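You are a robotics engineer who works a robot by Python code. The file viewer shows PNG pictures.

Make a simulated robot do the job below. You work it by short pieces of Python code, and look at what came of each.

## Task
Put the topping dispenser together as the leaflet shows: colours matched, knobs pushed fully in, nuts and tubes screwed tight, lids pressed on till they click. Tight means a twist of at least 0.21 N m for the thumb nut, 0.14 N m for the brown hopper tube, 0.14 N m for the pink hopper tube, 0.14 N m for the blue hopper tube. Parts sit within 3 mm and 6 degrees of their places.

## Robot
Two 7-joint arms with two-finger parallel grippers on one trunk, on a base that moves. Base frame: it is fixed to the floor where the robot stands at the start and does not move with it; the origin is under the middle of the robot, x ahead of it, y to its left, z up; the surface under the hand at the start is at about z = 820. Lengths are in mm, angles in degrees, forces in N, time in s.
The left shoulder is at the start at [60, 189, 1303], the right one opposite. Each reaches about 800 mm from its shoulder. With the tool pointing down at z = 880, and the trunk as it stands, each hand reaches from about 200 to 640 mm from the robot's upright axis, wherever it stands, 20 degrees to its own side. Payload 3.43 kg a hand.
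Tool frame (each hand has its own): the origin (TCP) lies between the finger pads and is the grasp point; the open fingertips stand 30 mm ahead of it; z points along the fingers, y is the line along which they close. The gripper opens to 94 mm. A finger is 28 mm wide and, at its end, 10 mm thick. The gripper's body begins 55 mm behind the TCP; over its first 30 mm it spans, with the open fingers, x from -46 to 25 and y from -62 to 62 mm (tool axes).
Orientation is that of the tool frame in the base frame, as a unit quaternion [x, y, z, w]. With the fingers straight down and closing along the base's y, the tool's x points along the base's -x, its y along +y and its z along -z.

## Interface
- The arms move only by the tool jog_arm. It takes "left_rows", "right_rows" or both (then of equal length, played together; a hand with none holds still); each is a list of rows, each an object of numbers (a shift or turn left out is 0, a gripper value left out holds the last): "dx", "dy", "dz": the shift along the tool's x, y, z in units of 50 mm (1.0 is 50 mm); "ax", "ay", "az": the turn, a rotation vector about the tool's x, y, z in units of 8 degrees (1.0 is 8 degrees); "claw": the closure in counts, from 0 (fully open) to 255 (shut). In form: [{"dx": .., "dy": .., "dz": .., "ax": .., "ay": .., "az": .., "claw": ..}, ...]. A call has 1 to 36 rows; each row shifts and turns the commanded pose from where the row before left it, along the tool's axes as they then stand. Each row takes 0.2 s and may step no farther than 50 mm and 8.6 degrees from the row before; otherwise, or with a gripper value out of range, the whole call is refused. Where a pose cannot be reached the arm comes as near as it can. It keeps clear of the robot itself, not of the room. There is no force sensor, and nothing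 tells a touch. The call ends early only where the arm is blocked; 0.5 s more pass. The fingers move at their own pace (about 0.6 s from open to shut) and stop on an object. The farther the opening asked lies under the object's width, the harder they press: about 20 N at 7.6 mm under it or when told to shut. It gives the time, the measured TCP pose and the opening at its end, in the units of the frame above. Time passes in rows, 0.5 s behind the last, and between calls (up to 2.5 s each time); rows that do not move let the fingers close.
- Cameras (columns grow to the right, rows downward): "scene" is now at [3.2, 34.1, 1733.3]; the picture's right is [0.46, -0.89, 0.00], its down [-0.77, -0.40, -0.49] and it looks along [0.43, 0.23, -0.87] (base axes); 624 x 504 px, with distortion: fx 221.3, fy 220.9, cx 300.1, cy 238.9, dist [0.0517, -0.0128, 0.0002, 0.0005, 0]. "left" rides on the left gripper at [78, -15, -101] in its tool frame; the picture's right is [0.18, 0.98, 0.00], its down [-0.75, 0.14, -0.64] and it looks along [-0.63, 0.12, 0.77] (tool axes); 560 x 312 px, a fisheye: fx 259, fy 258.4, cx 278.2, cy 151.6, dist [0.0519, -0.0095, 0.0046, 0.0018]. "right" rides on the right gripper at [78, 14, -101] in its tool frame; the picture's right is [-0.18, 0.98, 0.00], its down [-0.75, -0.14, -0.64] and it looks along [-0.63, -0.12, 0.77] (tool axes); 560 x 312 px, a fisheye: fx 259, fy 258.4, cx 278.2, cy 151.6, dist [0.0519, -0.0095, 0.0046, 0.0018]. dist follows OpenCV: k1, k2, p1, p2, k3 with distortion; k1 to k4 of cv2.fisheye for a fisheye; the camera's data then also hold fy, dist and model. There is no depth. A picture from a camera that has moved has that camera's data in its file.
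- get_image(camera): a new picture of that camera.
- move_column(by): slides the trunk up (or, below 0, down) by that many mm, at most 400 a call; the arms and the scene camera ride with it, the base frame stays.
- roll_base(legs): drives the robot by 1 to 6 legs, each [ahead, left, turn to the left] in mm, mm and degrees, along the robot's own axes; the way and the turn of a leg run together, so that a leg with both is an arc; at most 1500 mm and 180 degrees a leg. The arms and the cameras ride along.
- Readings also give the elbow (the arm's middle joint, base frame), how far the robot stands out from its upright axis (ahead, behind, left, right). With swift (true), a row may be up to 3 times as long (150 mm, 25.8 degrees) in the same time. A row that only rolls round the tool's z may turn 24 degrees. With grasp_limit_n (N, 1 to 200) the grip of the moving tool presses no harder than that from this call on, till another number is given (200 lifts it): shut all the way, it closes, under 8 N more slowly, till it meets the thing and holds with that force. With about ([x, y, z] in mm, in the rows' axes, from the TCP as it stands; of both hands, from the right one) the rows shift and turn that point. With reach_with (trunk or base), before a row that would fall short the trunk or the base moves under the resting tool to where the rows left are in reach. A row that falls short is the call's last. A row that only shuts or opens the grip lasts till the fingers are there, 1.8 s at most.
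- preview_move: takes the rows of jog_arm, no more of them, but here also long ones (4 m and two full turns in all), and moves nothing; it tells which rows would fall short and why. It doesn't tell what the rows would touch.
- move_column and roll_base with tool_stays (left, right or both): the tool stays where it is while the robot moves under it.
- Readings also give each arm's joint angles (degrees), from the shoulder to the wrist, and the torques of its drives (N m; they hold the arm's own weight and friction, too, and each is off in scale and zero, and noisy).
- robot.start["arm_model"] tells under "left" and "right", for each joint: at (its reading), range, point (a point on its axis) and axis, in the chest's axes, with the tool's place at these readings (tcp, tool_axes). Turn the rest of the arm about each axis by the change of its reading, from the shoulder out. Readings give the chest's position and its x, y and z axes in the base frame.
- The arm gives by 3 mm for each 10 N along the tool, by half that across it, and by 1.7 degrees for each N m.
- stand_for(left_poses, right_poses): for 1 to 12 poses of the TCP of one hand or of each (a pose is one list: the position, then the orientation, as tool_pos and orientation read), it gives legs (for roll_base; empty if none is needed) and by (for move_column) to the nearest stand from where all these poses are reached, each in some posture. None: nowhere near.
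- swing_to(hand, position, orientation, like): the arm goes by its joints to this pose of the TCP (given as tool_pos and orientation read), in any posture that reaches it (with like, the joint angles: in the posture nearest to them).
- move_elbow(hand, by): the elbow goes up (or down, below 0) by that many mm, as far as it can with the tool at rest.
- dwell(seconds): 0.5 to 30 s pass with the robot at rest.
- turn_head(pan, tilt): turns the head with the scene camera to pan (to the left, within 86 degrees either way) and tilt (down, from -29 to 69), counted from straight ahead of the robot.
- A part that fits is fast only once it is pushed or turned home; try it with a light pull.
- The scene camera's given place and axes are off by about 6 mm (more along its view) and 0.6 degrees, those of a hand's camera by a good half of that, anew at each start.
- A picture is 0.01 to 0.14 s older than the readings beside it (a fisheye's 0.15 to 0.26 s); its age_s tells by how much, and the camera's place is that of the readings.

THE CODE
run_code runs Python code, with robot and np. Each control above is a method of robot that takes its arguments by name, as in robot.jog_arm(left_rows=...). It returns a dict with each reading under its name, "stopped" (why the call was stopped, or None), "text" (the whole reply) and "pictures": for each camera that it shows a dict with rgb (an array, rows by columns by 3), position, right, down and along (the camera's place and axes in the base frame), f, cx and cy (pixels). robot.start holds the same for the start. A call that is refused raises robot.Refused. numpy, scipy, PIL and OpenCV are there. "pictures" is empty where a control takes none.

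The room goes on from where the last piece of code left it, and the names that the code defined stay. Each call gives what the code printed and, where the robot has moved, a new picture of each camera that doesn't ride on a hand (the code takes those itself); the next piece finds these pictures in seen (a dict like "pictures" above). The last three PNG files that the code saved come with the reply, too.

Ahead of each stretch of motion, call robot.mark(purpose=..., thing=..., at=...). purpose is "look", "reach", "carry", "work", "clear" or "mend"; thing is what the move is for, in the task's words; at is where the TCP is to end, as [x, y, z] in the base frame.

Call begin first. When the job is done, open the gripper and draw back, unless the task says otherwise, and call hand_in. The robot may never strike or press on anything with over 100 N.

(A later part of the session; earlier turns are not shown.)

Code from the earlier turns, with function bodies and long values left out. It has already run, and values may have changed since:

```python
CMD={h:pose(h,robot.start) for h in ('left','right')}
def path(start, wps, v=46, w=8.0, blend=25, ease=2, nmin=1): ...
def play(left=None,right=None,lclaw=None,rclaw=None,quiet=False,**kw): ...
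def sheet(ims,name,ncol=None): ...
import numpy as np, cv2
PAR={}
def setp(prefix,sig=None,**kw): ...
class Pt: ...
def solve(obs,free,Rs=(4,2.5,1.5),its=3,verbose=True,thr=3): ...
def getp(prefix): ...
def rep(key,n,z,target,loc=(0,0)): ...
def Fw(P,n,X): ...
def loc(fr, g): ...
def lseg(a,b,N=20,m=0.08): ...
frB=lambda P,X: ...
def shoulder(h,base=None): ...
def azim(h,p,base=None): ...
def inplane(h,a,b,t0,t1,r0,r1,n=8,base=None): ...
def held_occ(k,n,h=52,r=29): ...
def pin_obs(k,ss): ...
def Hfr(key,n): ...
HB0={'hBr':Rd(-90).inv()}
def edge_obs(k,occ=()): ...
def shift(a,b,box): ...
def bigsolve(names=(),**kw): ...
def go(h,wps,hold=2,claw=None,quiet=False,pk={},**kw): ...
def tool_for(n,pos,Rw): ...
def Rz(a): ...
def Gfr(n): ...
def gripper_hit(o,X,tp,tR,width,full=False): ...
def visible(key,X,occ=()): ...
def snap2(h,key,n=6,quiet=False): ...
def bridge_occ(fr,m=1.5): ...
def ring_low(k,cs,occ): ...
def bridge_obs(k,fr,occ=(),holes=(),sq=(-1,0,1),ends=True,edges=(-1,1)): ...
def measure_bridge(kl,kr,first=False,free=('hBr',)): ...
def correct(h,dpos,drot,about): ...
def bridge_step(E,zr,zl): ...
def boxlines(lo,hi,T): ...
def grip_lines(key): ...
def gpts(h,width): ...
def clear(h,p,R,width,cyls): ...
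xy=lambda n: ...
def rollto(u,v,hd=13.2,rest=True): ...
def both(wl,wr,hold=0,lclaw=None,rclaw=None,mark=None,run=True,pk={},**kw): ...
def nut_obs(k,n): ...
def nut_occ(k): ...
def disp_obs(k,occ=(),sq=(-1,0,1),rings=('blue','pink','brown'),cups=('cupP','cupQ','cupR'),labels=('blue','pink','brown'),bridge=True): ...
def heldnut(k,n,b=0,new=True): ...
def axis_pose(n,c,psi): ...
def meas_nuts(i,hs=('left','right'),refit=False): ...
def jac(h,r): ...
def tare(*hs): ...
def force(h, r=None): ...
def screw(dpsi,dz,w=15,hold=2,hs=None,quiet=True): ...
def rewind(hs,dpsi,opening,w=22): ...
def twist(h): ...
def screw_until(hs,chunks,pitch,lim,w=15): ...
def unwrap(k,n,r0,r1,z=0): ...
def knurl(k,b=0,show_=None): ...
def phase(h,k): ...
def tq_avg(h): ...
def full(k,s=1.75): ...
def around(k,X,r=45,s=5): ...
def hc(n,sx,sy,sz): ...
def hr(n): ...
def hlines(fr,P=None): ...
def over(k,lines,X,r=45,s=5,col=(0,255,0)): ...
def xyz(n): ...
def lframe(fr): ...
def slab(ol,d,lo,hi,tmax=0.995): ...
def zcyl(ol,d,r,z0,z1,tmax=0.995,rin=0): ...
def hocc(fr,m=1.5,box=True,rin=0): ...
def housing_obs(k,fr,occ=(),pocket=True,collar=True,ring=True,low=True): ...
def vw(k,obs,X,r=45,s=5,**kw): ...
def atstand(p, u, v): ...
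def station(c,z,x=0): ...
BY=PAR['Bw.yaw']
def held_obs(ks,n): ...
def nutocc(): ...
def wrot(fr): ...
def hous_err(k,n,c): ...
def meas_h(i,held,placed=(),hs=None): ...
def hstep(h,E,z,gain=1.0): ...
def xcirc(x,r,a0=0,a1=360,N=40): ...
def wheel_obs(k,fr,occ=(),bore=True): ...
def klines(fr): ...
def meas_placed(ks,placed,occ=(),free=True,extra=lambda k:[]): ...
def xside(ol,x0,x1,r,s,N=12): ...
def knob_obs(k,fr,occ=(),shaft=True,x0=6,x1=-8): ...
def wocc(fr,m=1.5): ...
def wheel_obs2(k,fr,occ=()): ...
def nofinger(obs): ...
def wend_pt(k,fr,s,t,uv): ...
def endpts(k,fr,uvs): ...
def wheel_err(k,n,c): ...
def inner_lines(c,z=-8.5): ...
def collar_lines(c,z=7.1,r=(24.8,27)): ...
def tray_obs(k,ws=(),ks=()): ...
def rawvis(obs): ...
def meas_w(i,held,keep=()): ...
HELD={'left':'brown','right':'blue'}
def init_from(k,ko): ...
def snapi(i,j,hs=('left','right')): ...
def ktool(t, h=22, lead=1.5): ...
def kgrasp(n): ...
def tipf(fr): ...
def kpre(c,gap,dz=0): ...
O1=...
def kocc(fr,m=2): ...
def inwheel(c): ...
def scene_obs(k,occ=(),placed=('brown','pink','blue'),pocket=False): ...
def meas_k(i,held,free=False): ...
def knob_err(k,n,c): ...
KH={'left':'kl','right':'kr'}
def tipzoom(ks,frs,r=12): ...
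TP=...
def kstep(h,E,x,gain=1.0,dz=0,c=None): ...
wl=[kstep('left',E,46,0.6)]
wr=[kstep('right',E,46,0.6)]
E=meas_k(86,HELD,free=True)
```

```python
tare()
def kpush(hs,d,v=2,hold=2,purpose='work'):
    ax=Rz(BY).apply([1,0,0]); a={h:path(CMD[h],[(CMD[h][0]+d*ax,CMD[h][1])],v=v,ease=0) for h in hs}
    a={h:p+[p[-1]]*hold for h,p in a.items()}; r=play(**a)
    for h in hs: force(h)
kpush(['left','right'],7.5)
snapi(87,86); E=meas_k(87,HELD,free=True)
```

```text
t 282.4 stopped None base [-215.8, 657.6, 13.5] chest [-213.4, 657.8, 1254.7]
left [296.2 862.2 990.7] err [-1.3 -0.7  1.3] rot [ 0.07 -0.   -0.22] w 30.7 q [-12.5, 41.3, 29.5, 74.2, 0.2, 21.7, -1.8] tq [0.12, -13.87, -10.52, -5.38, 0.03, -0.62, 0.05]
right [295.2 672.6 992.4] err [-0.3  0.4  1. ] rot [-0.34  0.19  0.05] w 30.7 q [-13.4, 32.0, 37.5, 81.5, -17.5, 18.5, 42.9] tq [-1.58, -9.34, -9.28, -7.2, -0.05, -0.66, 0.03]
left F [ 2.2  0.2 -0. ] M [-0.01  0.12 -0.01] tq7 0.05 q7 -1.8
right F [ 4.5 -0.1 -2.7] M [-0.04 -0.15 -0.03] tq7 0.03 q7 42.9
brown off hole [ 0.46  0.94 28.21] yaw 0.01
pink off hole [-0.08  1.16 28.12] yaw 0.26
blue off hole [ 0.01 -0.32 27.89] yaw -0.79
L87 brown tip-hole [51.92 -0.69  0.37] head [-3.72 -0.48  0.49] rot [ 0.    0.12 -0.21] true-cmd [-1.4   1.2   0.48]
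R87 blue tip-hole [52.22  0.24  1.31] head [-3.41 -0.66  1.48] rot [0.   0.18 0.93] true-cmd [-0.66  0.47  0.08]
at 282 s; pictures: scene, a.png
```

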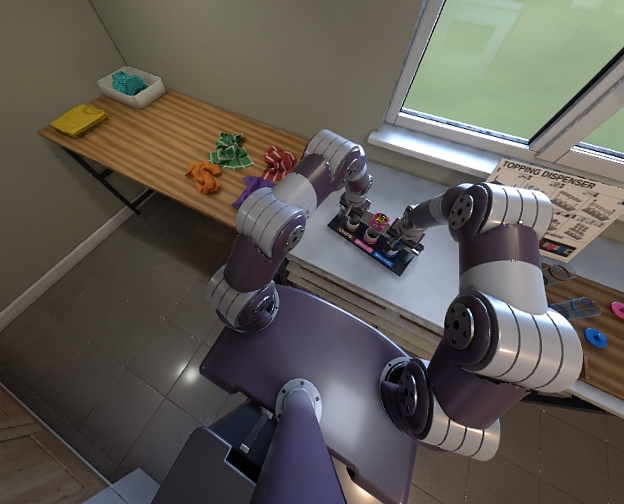

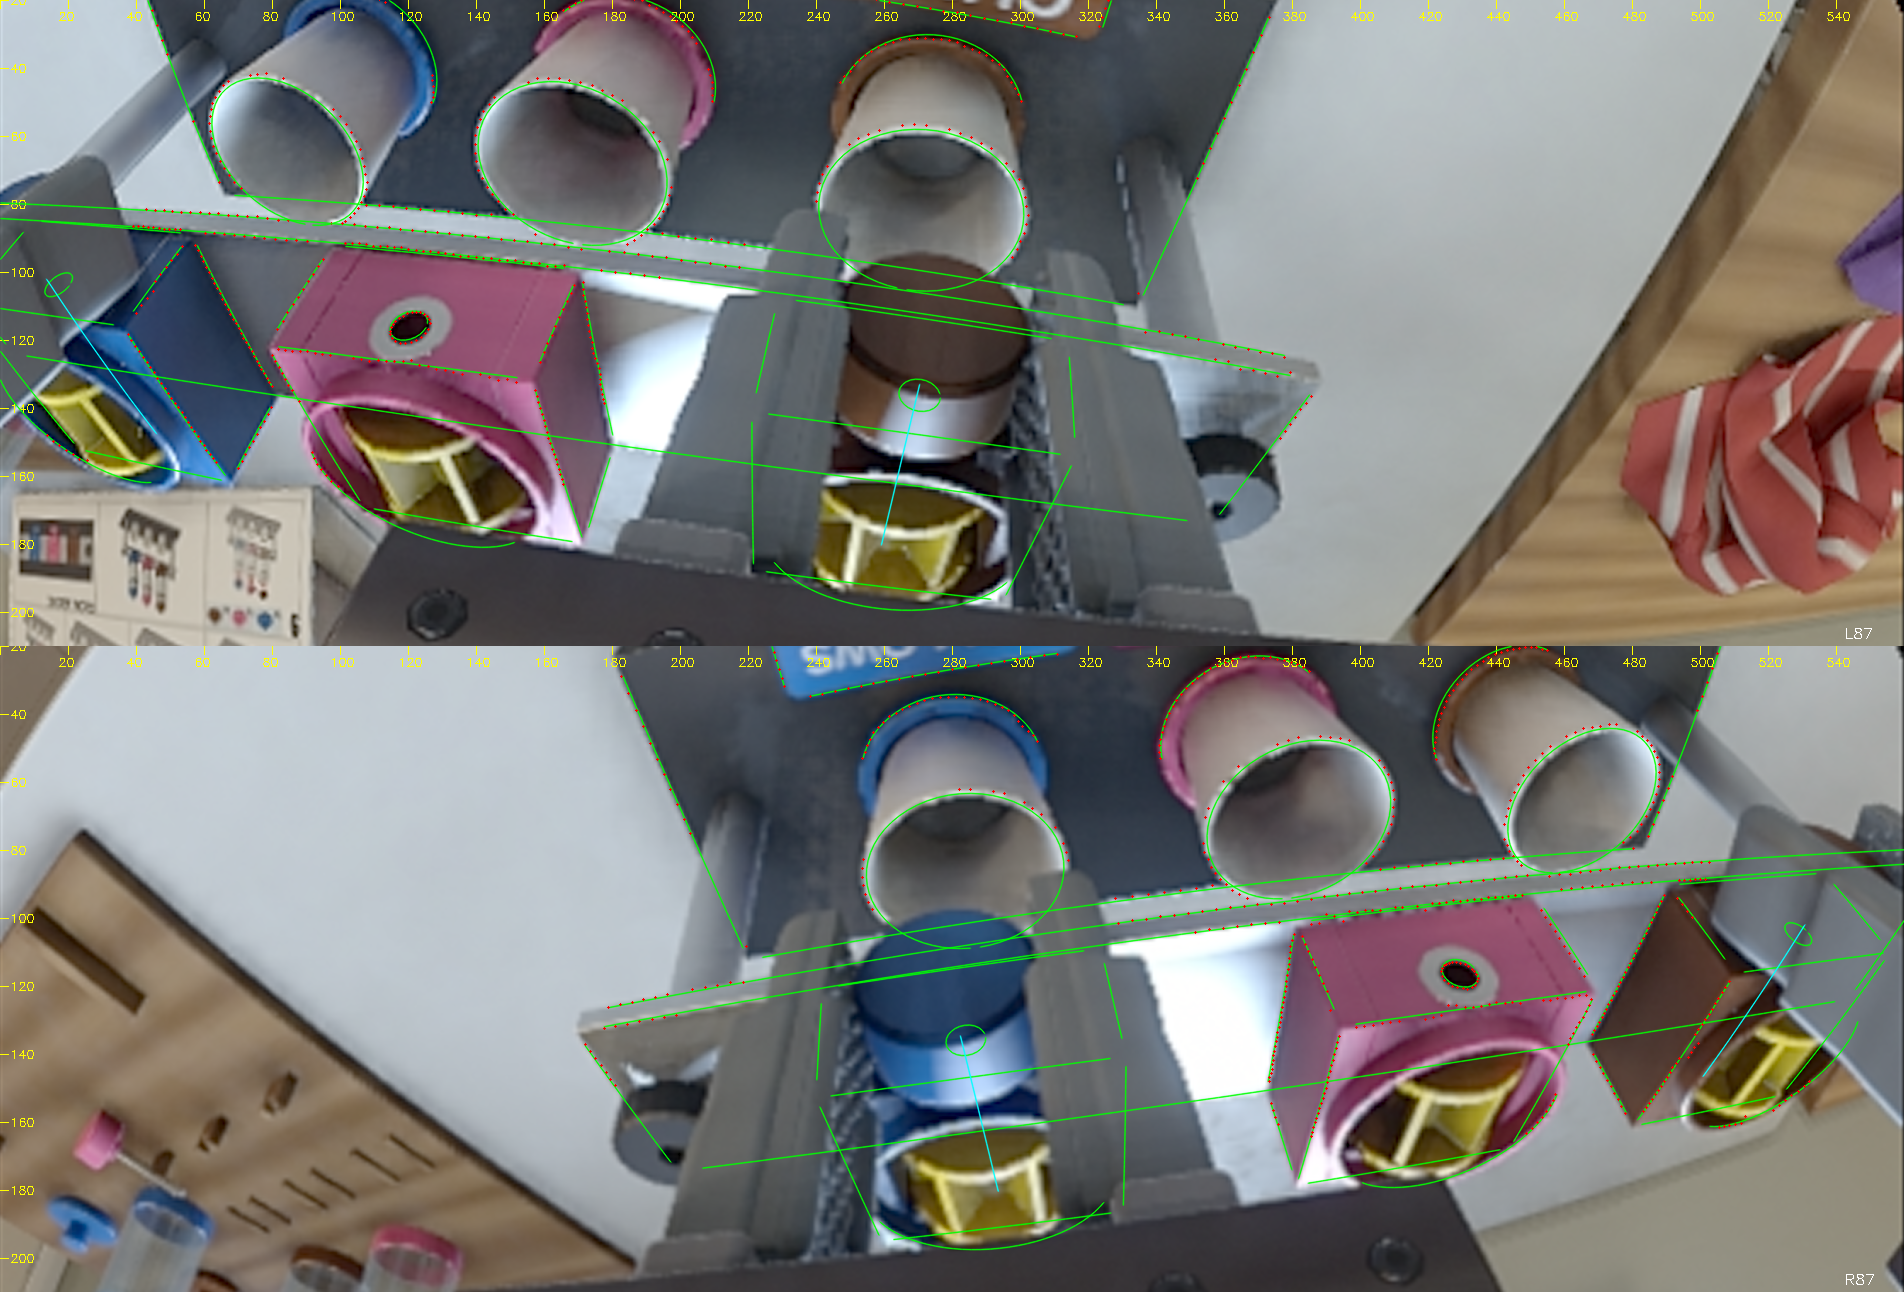

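```python
kpush(['left','right'],2.0,v=1)
snapi(88,87); E=meas_k(88,HELD,free=True)
for k,n in (('L88','kl'),('R88','kr')):
    HB0['tmp']=HB0[n]; setp('tmp',**{a:(PAR[n+'.'+a],1 if a in 'xyz' else 0.01 if a=='a' else 0.5) for a in 'xyzabc'}); solve(knob_obs(k,Hfr(k,'tmp'),shaft=False),['tmp'],Rs=(3,2)); print(getp(n))
```

```text
t 283.3 stopped None base [-215.8, 657.5, 13.5] chest [-216.5, 657.4, 1254.2]
left [296.4 862.3 990.8] err [-3.1 -0.6  1.4] rot [-0.03  0.13 -0.35] w 30.7 q [-12.5, 41.8, 29.2, 73.7, 0.3, 22.3, -2.0] tq [0.25, -14.43, -11.25, -6.19, 0.0, -1.16, 0.07]
right [295.5 672.7 992.4] err [-2.   0.5  1. ] rot [-0.1   0.42 -0.04] w 30.7 q [-13.3, 32.4, 37.1, 81.2, -16.9, 18.8, 42.3] tq [-0.52, -9.66, -10.87, -8.02, -0.09, -1.07, -0.03]
left F [ 4.6  0.5 -0.6] M [0.01 0.07 0.01] tq7 0.07 q7 -2.0
right F [ 7.4 -0.7 -2.2] M [ 0.1  -0.06  0.02] tq7 -0.03 q7 42.3
brown off hole [ 0.67  0.98 28.18] yaw -0.18
pink off hole [ 0.02  1.11 28.06] yaw 0.25
blue off hole [ 0.39 -0.36 27.89] yaw -0.54
L88 brown tip-hole [51.85 -0.58  0.43] head [-3.79 -0.53  0.68] rot [ 0.    0.26 -0.05] true-cmd [-3.21  1.33  0.7 ]
R88 blue tip-hole [52.18  0.21  1.02] head [-3.46 -0.42  1.33] rot [0.   0.32 0.65] true-cmd [-2.26  0.55 -0.02]
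tmp x=-12.32(0.22) y=0.03(0.12) z=23.90(0.36) a=-0.00(0.01) b=0.24(0.47) c=-0.19(0.49)
x=-12.72 y=0.19 z=24.90 a=-0.00 b=0.17 c=-0.13
tmp x=-12.24(0.25) y=0.02(0.13) z=24.57(0.39) a=0.00(0.01) b=-0.19(0.47) c=0.28(0.49)
x=-12.78 y=-0.03 z=25.57 a=0.00 b=-0.32 c=0.24
at 283 s; pictures: scene, a.png
```

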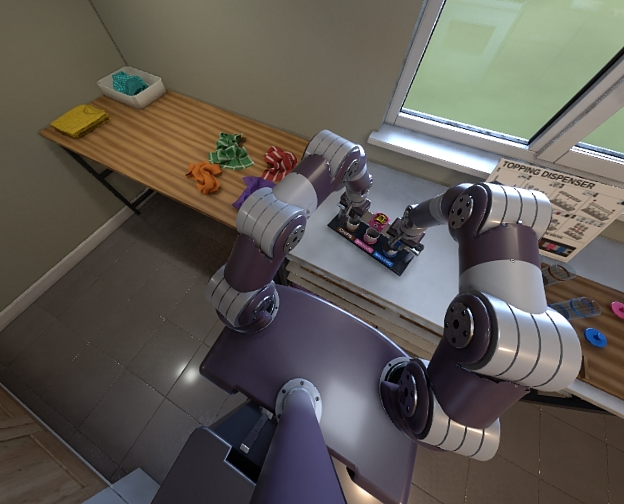

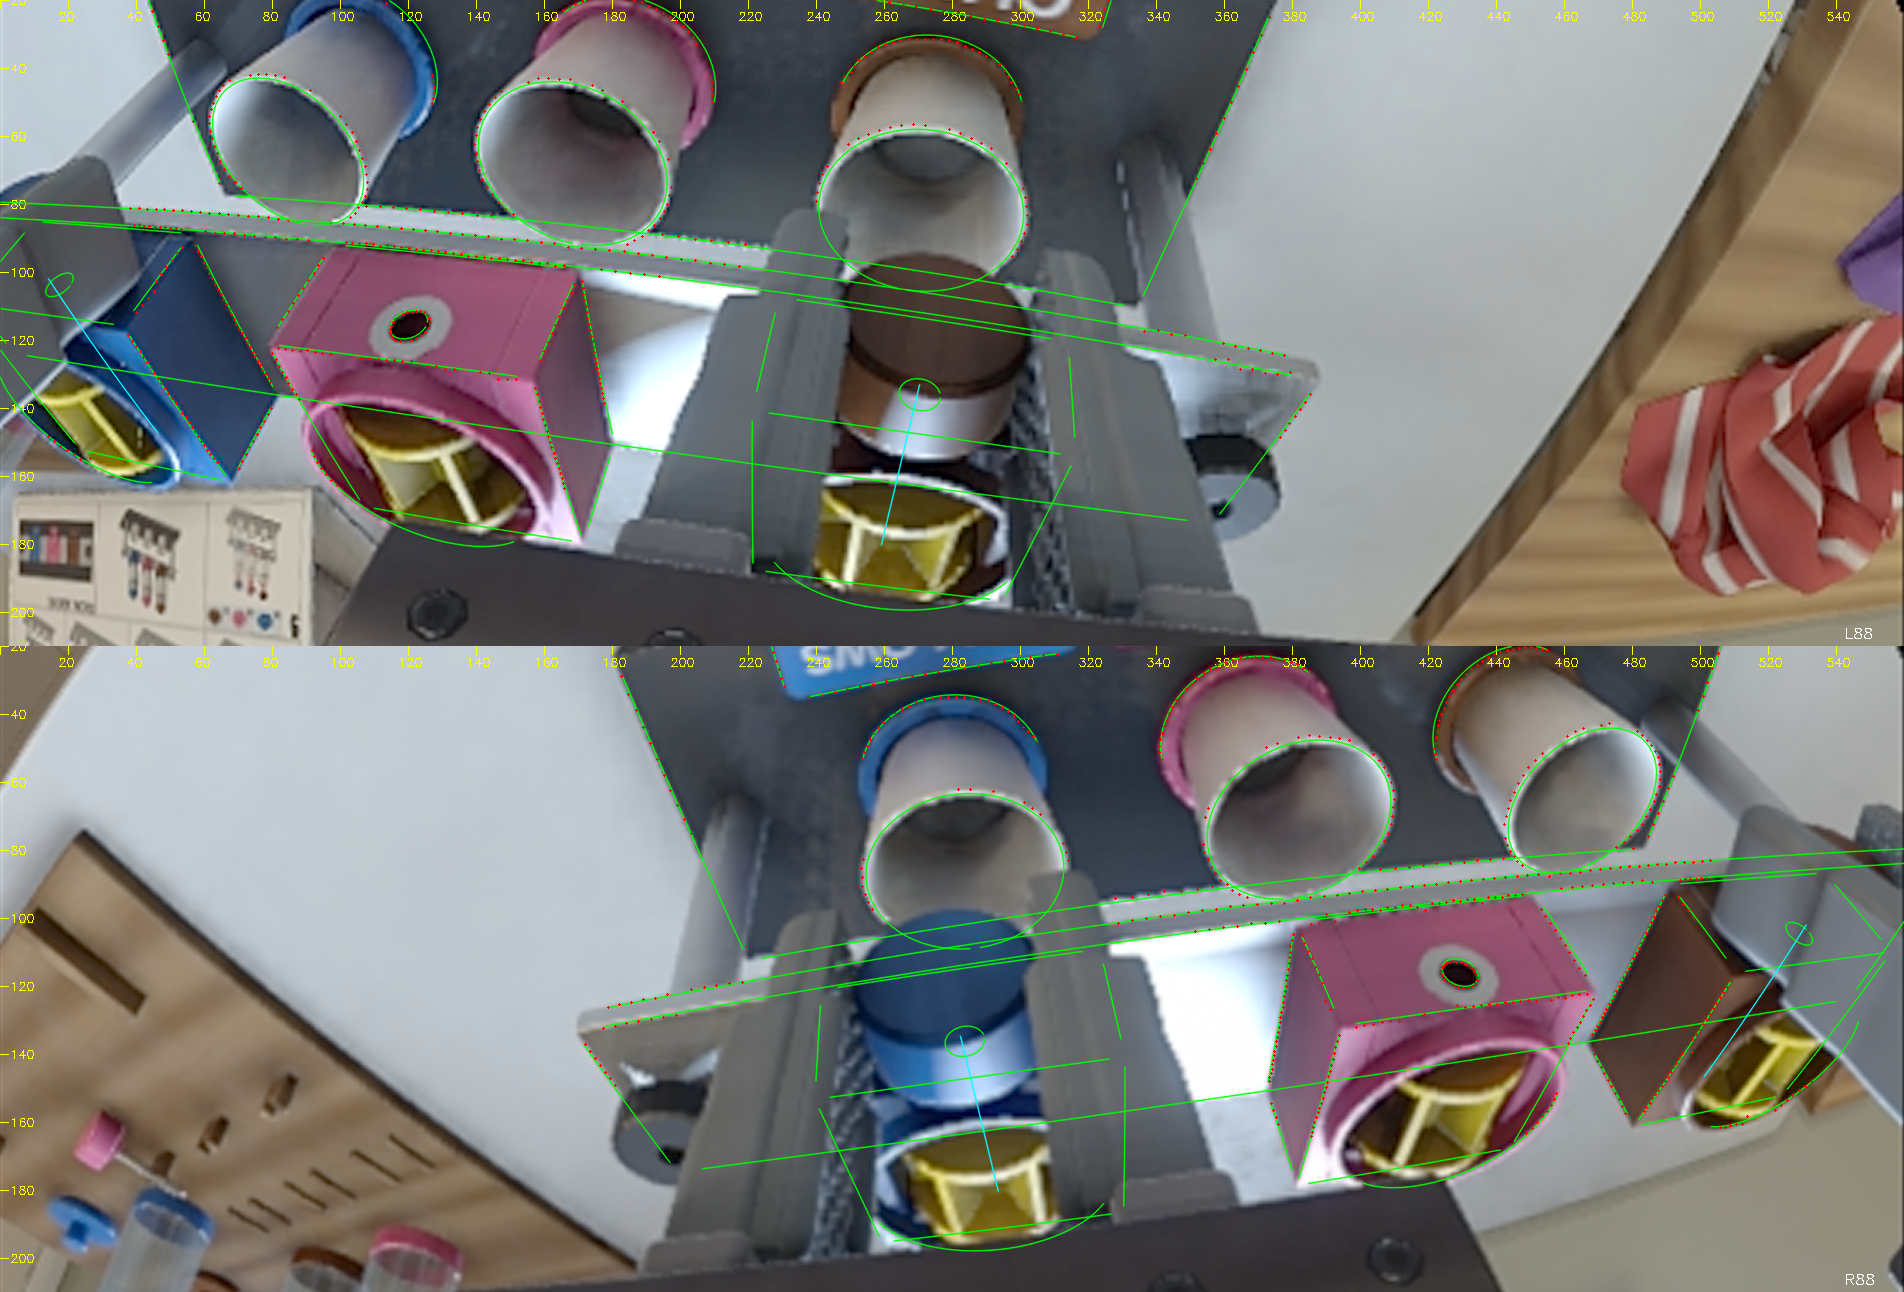

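```python
kpush(['left','right'],-7.0,v=2.5)
snapi(89,86); E=meas_k(89,HELD,free=True)
```

```text
t 284.4 stopped None base [-215.6, 657.6, 13.5] chest [-213.4, 658.9, 1255.7]
left [291.  862.5 988.9] err [-1.5 -0.4 -0.5] rot [ 0.07 -0.11 -0.22] w 30.7 q [-12.5, 40.5, 30.1, 75.3, 0.2, 20.9, -1.9] tq [-0.04, -13.35, -10.09, -4.89, 0.05, -0.32, 0.06]
right [292.3 671.8 991. ] err [ 1.8 -0.4 -0.4] rot [-0.11  0.08  0.08] w 30.7 q [-13.7, 31.1, 38.3, 82.2, -18.5, 17.8, 44.2] tq [-1.55, -8.98, -9.18, -5.86, 0.24, 0.0, 0.0]
left F [ 1.  -0.2 -0.1] M [-0.    0.17 -0.  ] tq7 0.06 q7 -1.9
right F [ 0.4 -1.1  0.3] M [ 0.1  -0.01 -0.02] tq7 0.0 q7 44.2
brown off hole [ 0.81  1.05 28.05] yaw 0.77
pink off hole [ 0.05  1.12 28.13] yaw 0.27
blue off hole [-0.88 -0.71 27.63] yaw -0.7
L89 brown tip-hole [47.19 -0.72  0.58] head [-8.45  0.2   0.56] rot [ 0.   -0.02 -0.95] true-cmd [-0.83  1.5   0.38]
R89 blue tip-hole [49.46  0.47  1.15] head [-6.18 -0.35  1.15] rot [ 0.   -0.    0.84] true-cmd [ 0.62  0.32 -0.56]
at 284 s; pictures: scene, a.png
```

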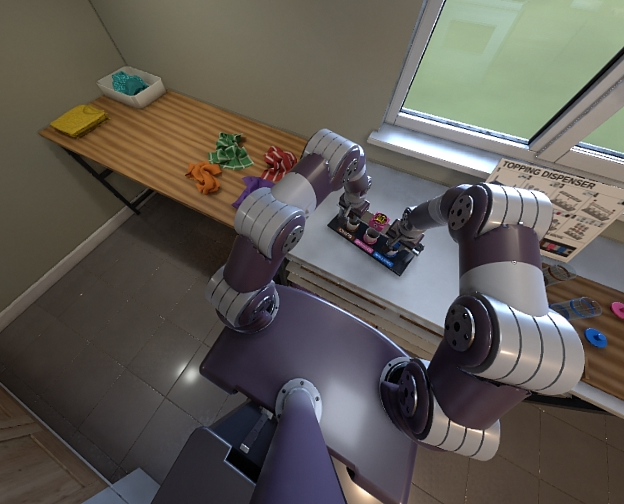

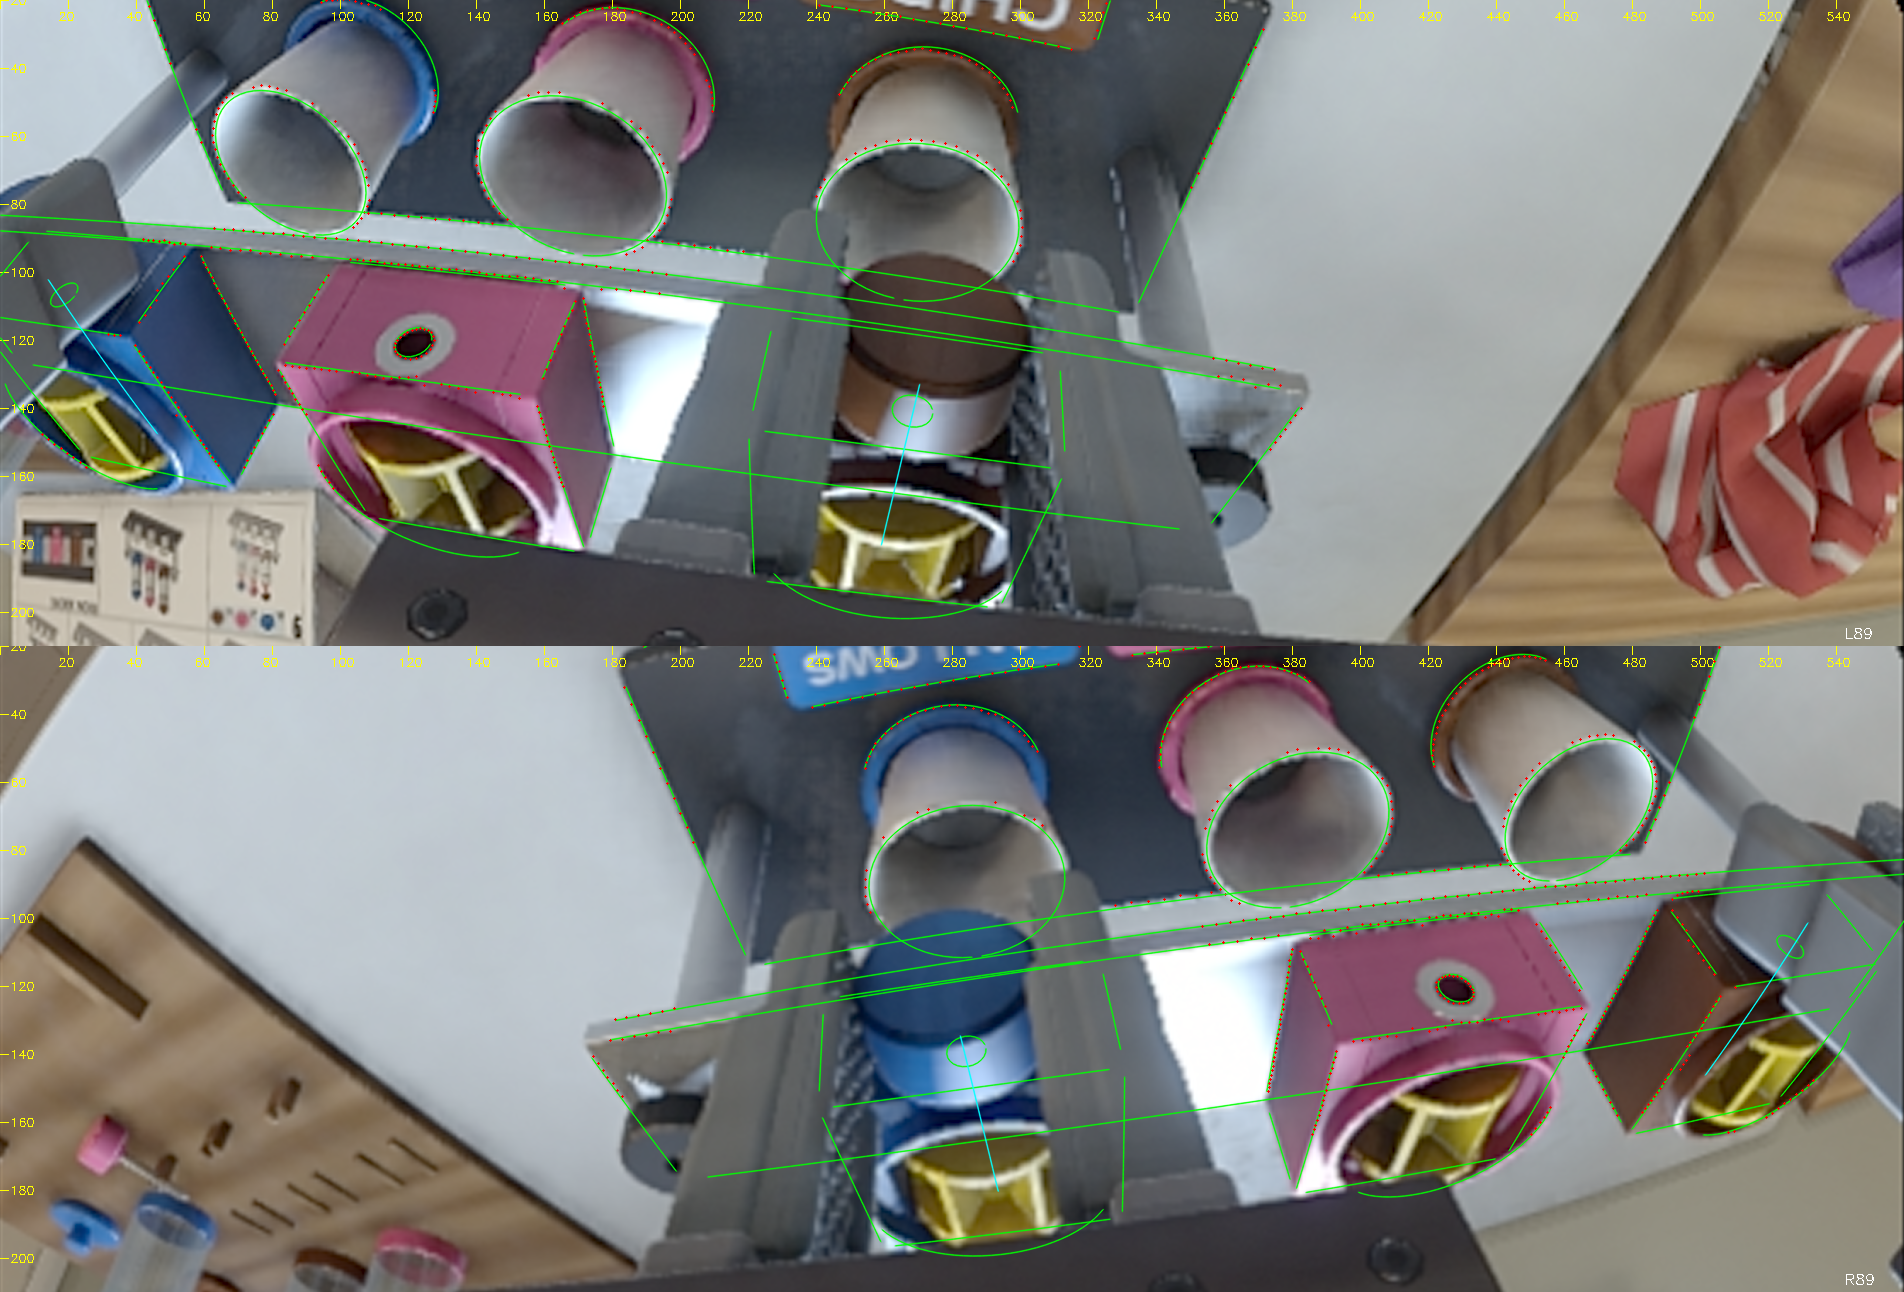

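```python
ax=Rz(BY).apply([1,0,0])
robot.mark(purpose='work',thing='brown and blue knobs',at=list(map(float,CMD['right'][0]+4*ax)))
both([(CMD['left'][0]+6*ax,CMD['left'][1])],[(CMD['right'][0]+12*ax,CMD['right'][1])],hold=2,v=2.5,ease=0)
force('left'); force('right')
snapi(90,88); E=meas_k(90,HELD,free=True)
```

```text
7 every row is in reach
t 286.5 stopped None base [-215.7, 657.5, 13.5] chest [-216.5, 657.8, 1255.0]
left [297.6 863.5 989.8] err [-0.9  0.6  0.4] rot [ 0.07 -0.11 -0.22] w 30.7 q [-12.5, 42.1, 29.2, 73.4, 0.2, 22.2, -1.8] tq [-0.51, -13.34, -9.75, -4.49, -0.02, -0.29, 0.12]
right [297.1 671.  992.6] err [-5.4 -1.1  1.2] rot [-0.23  0.65  0.07] w 30.7 q [-13.0, 33.2, 36.4, 80.6, -15.9, 19.7, 40.9] tq [0.68, -10.22, -11.58, -10.27, -0.43, -2.2, 0.0]
left F [ 0.3 -0.7 -0.3] M [0.16 0.08 0.07] tq7 0.12 q7 -1.8
right F [15.  -0.5 -6.4] M [ 0.08 -0.14 -0.  ] tq7 0.0 q7 40.9
brown off hole [-0.73  1.22 27.99] yaw -1.1
pink off hole [ 0.62  1.22 27.84] yaw -0.36
blue off hole [ 0.55  0.19 27.7 ] yaw 1.63
L90 brown tip-hole [52.18 -0.22 -0.71] head [-3.45 -1.08 -1.41] rot [ 0.   -0.71  0.88] true-cmd [-3.64  1.53 -1.87]
R90 blue tip-hole [54.66 -1.74  0.07] head [-0.96 -0.27  0.64] rot [ 0.    0.59 -1.51] true-cmd [-4.47  0.17 -0.81]
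at 286 s; pictures: scene, a.png
```

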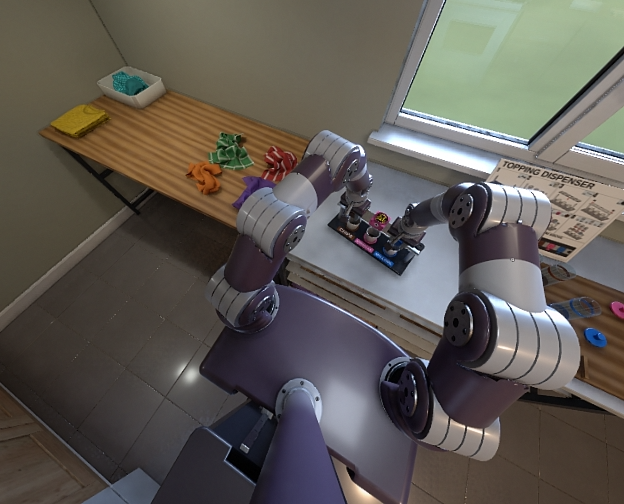

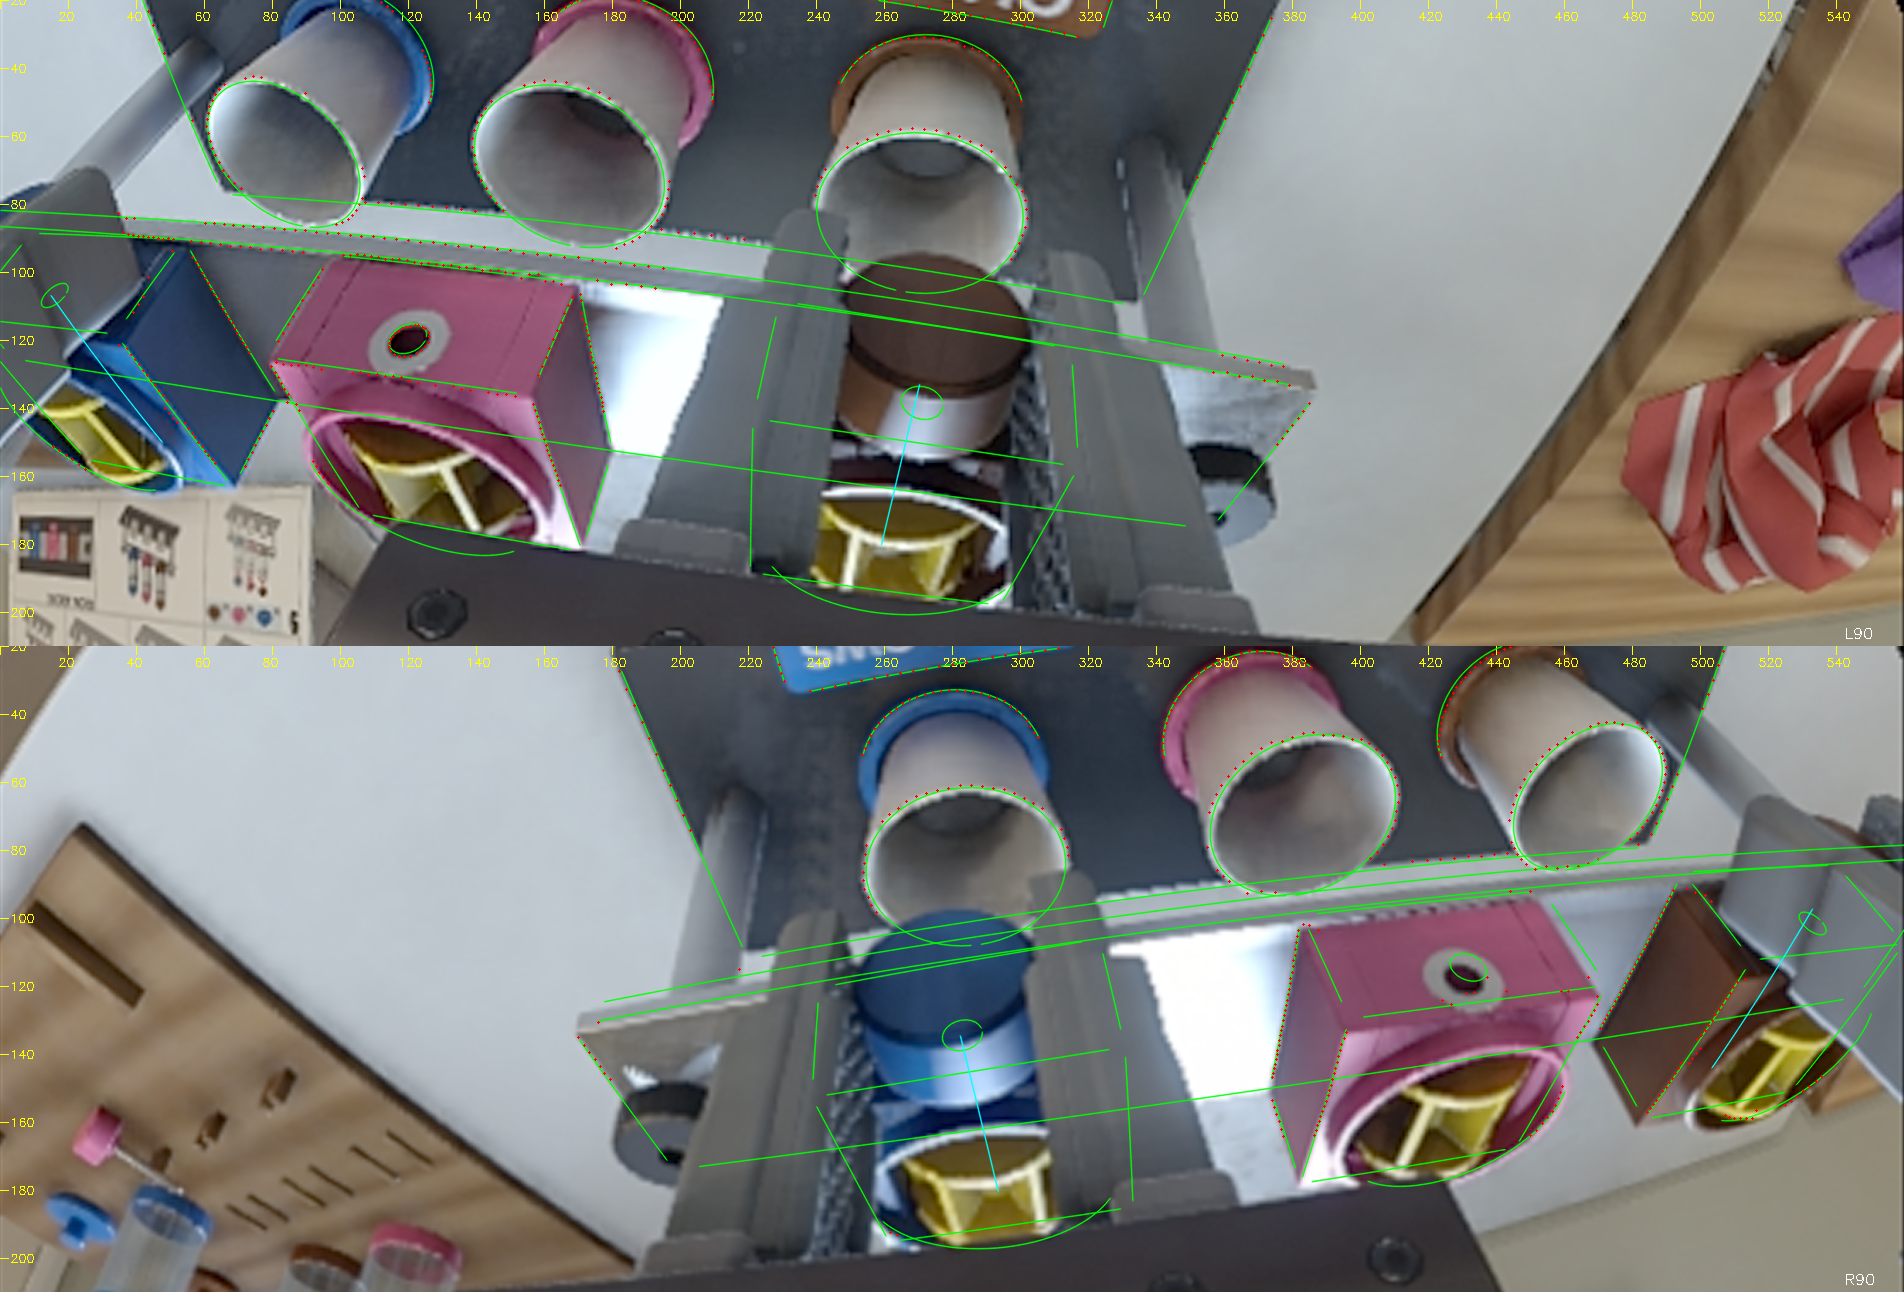

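```python
robot.mark(purpose='work',thing='blue knob',at=list(map(float,CMD['right'][0]-12.5*ax)))
kpush(['right'],-12.5,v=3); force('left')
snapi(91,87); E=meas_k(91,HELD,free=True)
```

```text
t 287.9 stopped None base [-215.7, 657.6, 13.5] chest [-215.1, 658.3, 1254.9]
right [289.8 671.4 992.5] err [-0.2 -0.8  1.1] rot [-0.11 -0.03  0.08] w 30.7 q [-13.7, 31.1, 38.4, 82.2, -18.6, 17.8, 44.3] tq [-2.11, -9.39, -9.12, -5.69, 0.19, -0.05, 0.02]
right F [-0.6 -0.6  0.9] M [ 0.08 -0.13 -0.02] tq7 0.02 q7 44.3
left F [ 6.5  0.4 -1. ] M [ 0.03 -0.03  0.02] tq7 0.08 q7 -2.0
brown off hole [ 0.2   1.3  28.24] yaw -1.37
pink off hole [-0.03  1.04 28.12] yaw 0.22
blue off hole [-0.67 -0.85 27.74] yaw -0.25
L91 brown tip-hole [52.25 -0.06 -0.22] head [-3.38 -1.2   0.2 ] rot [0.   0.43 1.17] true-cmd [-2.23  1.61  0.31]
R91 blue tip-hole [48.23  0.25  1.57] head [-7.42 -0.15  1.5 ] rot [ 0.   -0.07  0.4 ] true-cmd [ 0.08  0.12 -0.09]
at 288 s; pictures: scene, a.png
```

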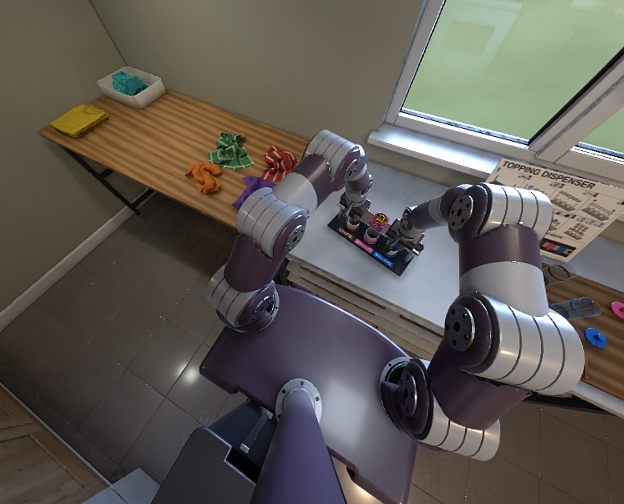

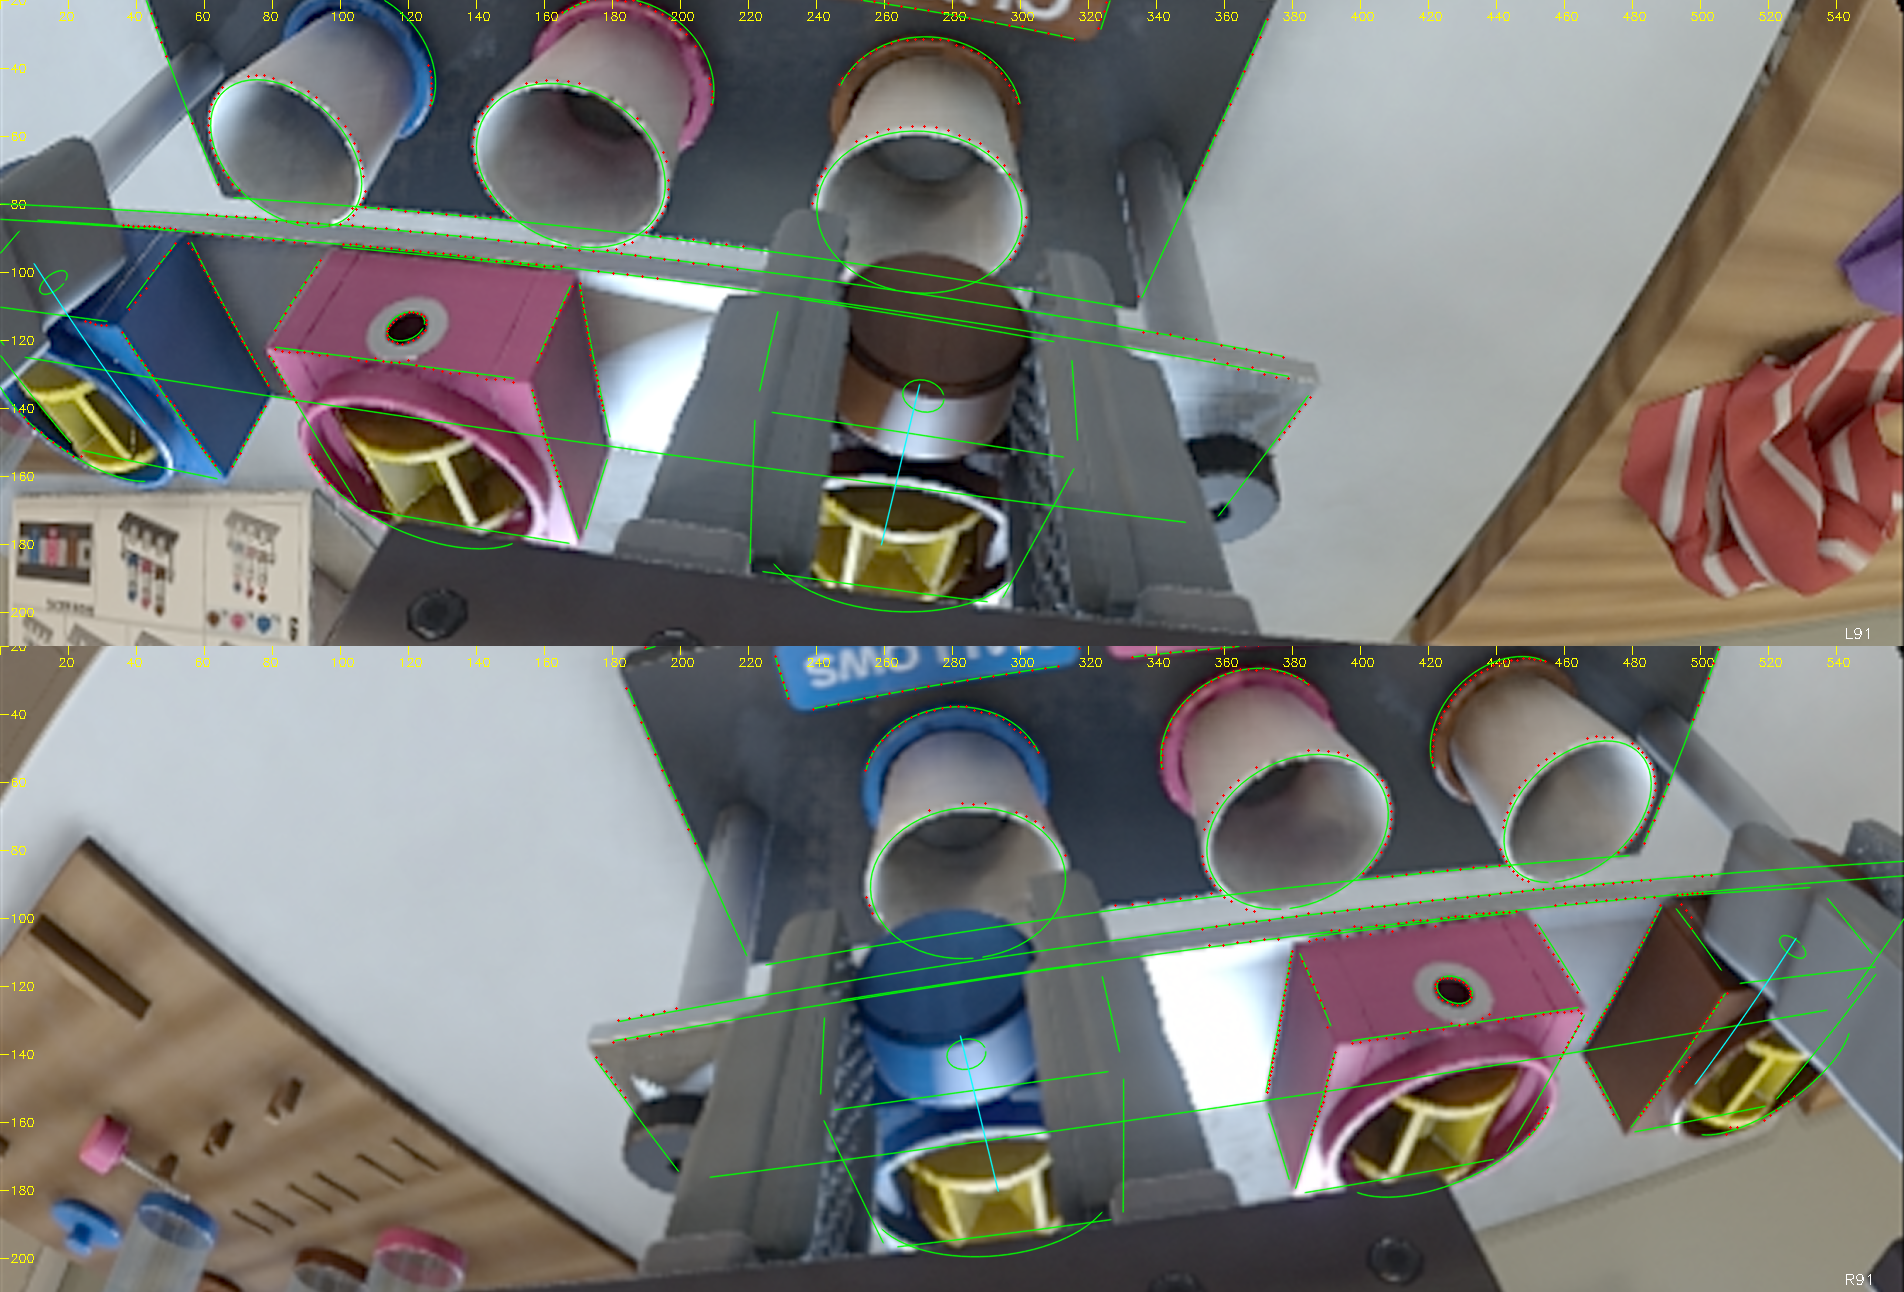

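```python
ims=[]
for k,n in [('R70','Kblue'),('L72','Kbrown'),('R60','Kpink')]:
    fr=Gfr(n)
    for L in ([],[fr(PAR,xcirc(3.6,6,0,359)),fr(PAR,xcirc(3.6,3.3,0,359)),fr(PAR,xcirc(0,6,0,359)),fr(PAR,xcirc(0,15.65,0,359))]):
        ims.append(over(k,L,fr(PAR,[[2,0,0]])[0],16,18))
sheet(ims[0::2]+ims[1::2],'a.png',3)
print(getp('g'))
```

```text
gap=47.47 w=13.81 z1=4.55 bx=25.14 bz=-63.19 a=38.68 b=21.24 g1=47.17 zt=30.22 c=0.01
at 288 s; pictures: a.png
```

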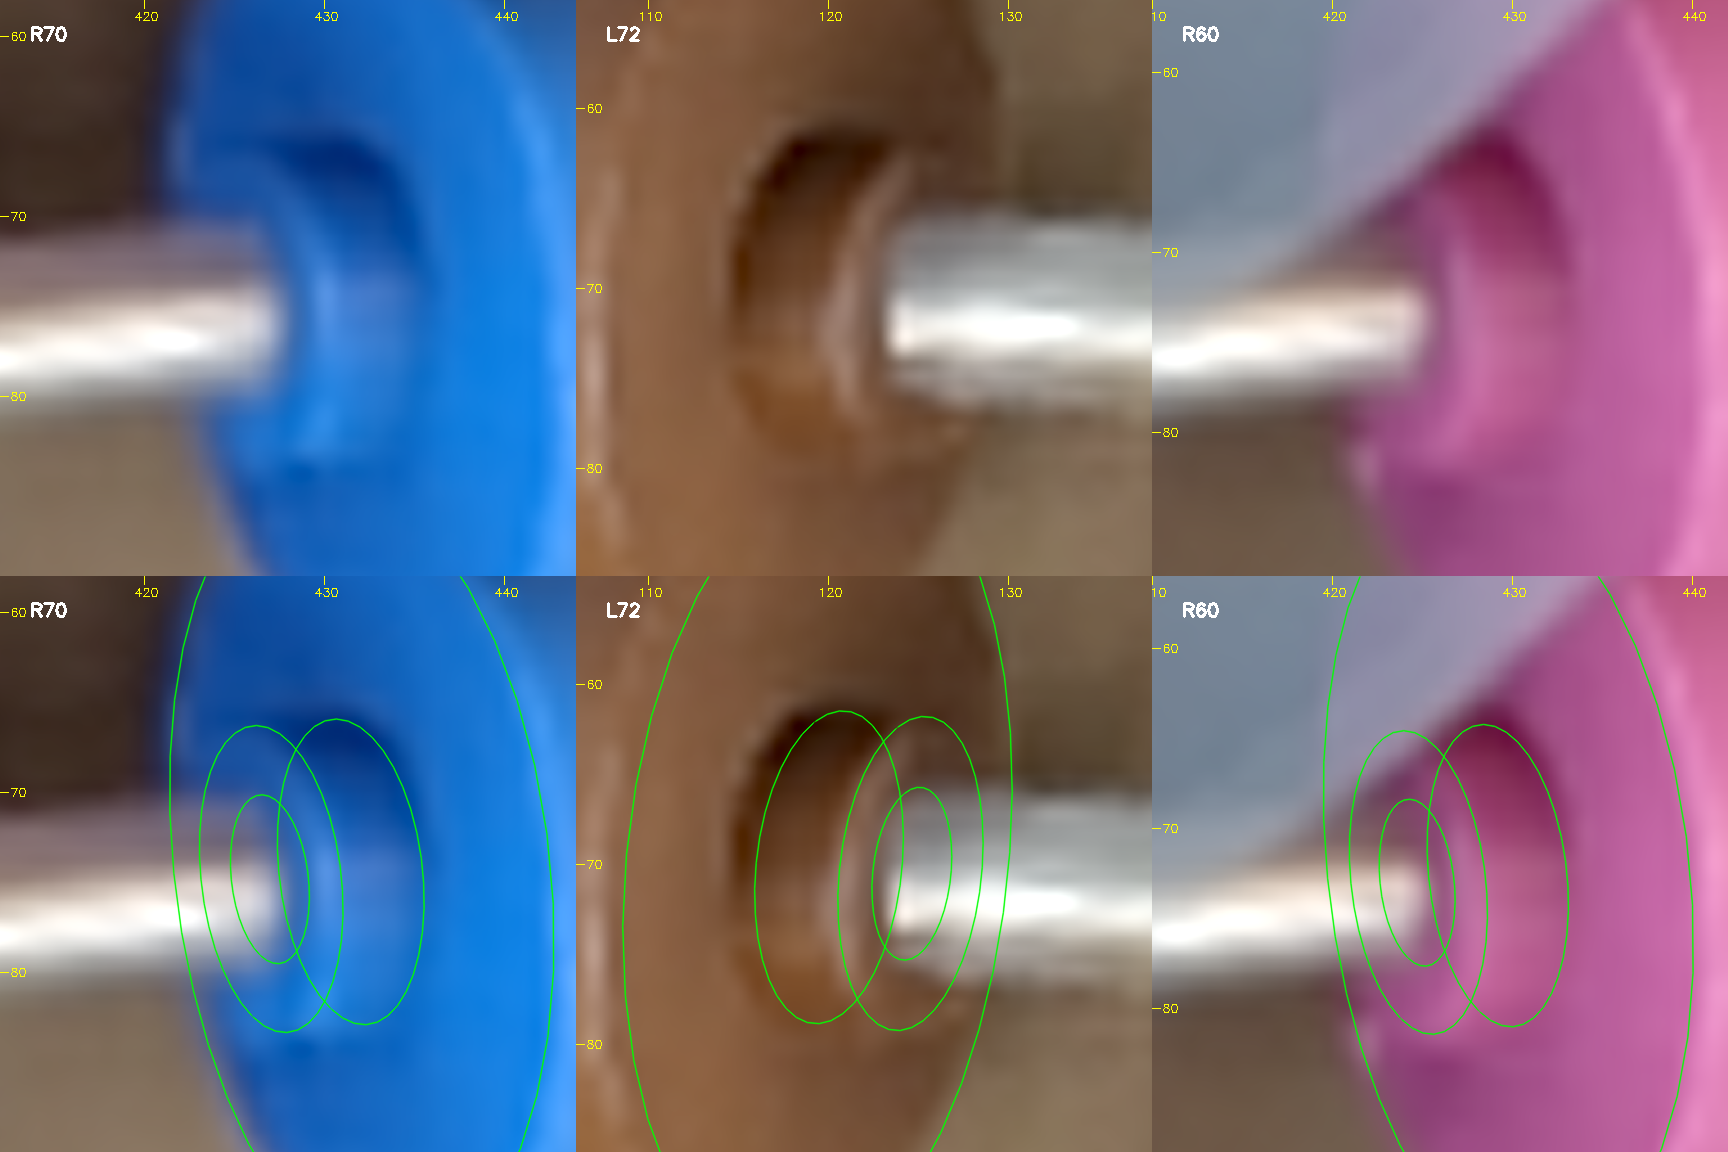

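```python
robot.mark(purpose='work',thing='brown and blue knobs',at=list(map(float,CMD['right'][0]+6*ax)))
both([(CMD['left'][0]-0.8*ax,CMD['left'][1])],[(CMD['right'][0]+6.3*ax+[0,0,-0.6],CMD['right'][1])],hold=2,v=2.5,ease=0)
force('left'); force('right')
snapi(92,87); E=meas_k(92,HELD,free=True)
```

```text
5 every row is in reach
t 289.0 stopped None base [-215.8, 657.6, 13.5] chest [-215.6, 658.3, 1254.9]
left [297.2 864.6 990.8] err [-0.5  1.7  1.4] rot [-0.03  0.13 -0.35] w 30.7 q [-12.4, 41.9, 29.3, 73.7, 0.4, 22.3, -2.0] tq [0.26, -14.37, -11.46, -6.41, 0.01, -1.22, 0.08]
right [295.2 671.6 989.9] err [-1.1 -0.6 -0.9] rot [-0.21  0.19 -0.05] w 30.7 q [-13.3, 32.3, 37.5, 81.2, -17.5, 18.5, 42.7] tq [-1.08, -9.26, -9.68, -7.2, 0.03, -0.64, -0.01]
left F [ 5.2  0.5 -0.7] M [0.01 0.11 0.02] tq7 0.08 q7 -2.0
right F [ 4.7 -0.6 -2.2] M [ 0.07 -0.06 -0.01] tq7 -0.01 q7 42.7
brown off hole [ 0.4   1.29 28.26] yaw -1.12
pink off hole [-0.01  1.08 28.1 ] yaw 0.21
blue off hole [-0.12 -0.06 27.85] yaw 0.29
L92 brown tip-hole [52.13 -0.09 -0.26] head [-3.51 -0.95  0.07] rot [0.   0.33 0.89] true-cmd [-1.38  1.74  0.17]
R92 blue tip-hole [52.53 -0.53 -0.02] head [-3.11 -0.38  0.18] rot [ 0.    0.2  -0.16] true-cmd [-1.27  0.42 -0.67]
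at 289 s; pictures: scene, a.png
```

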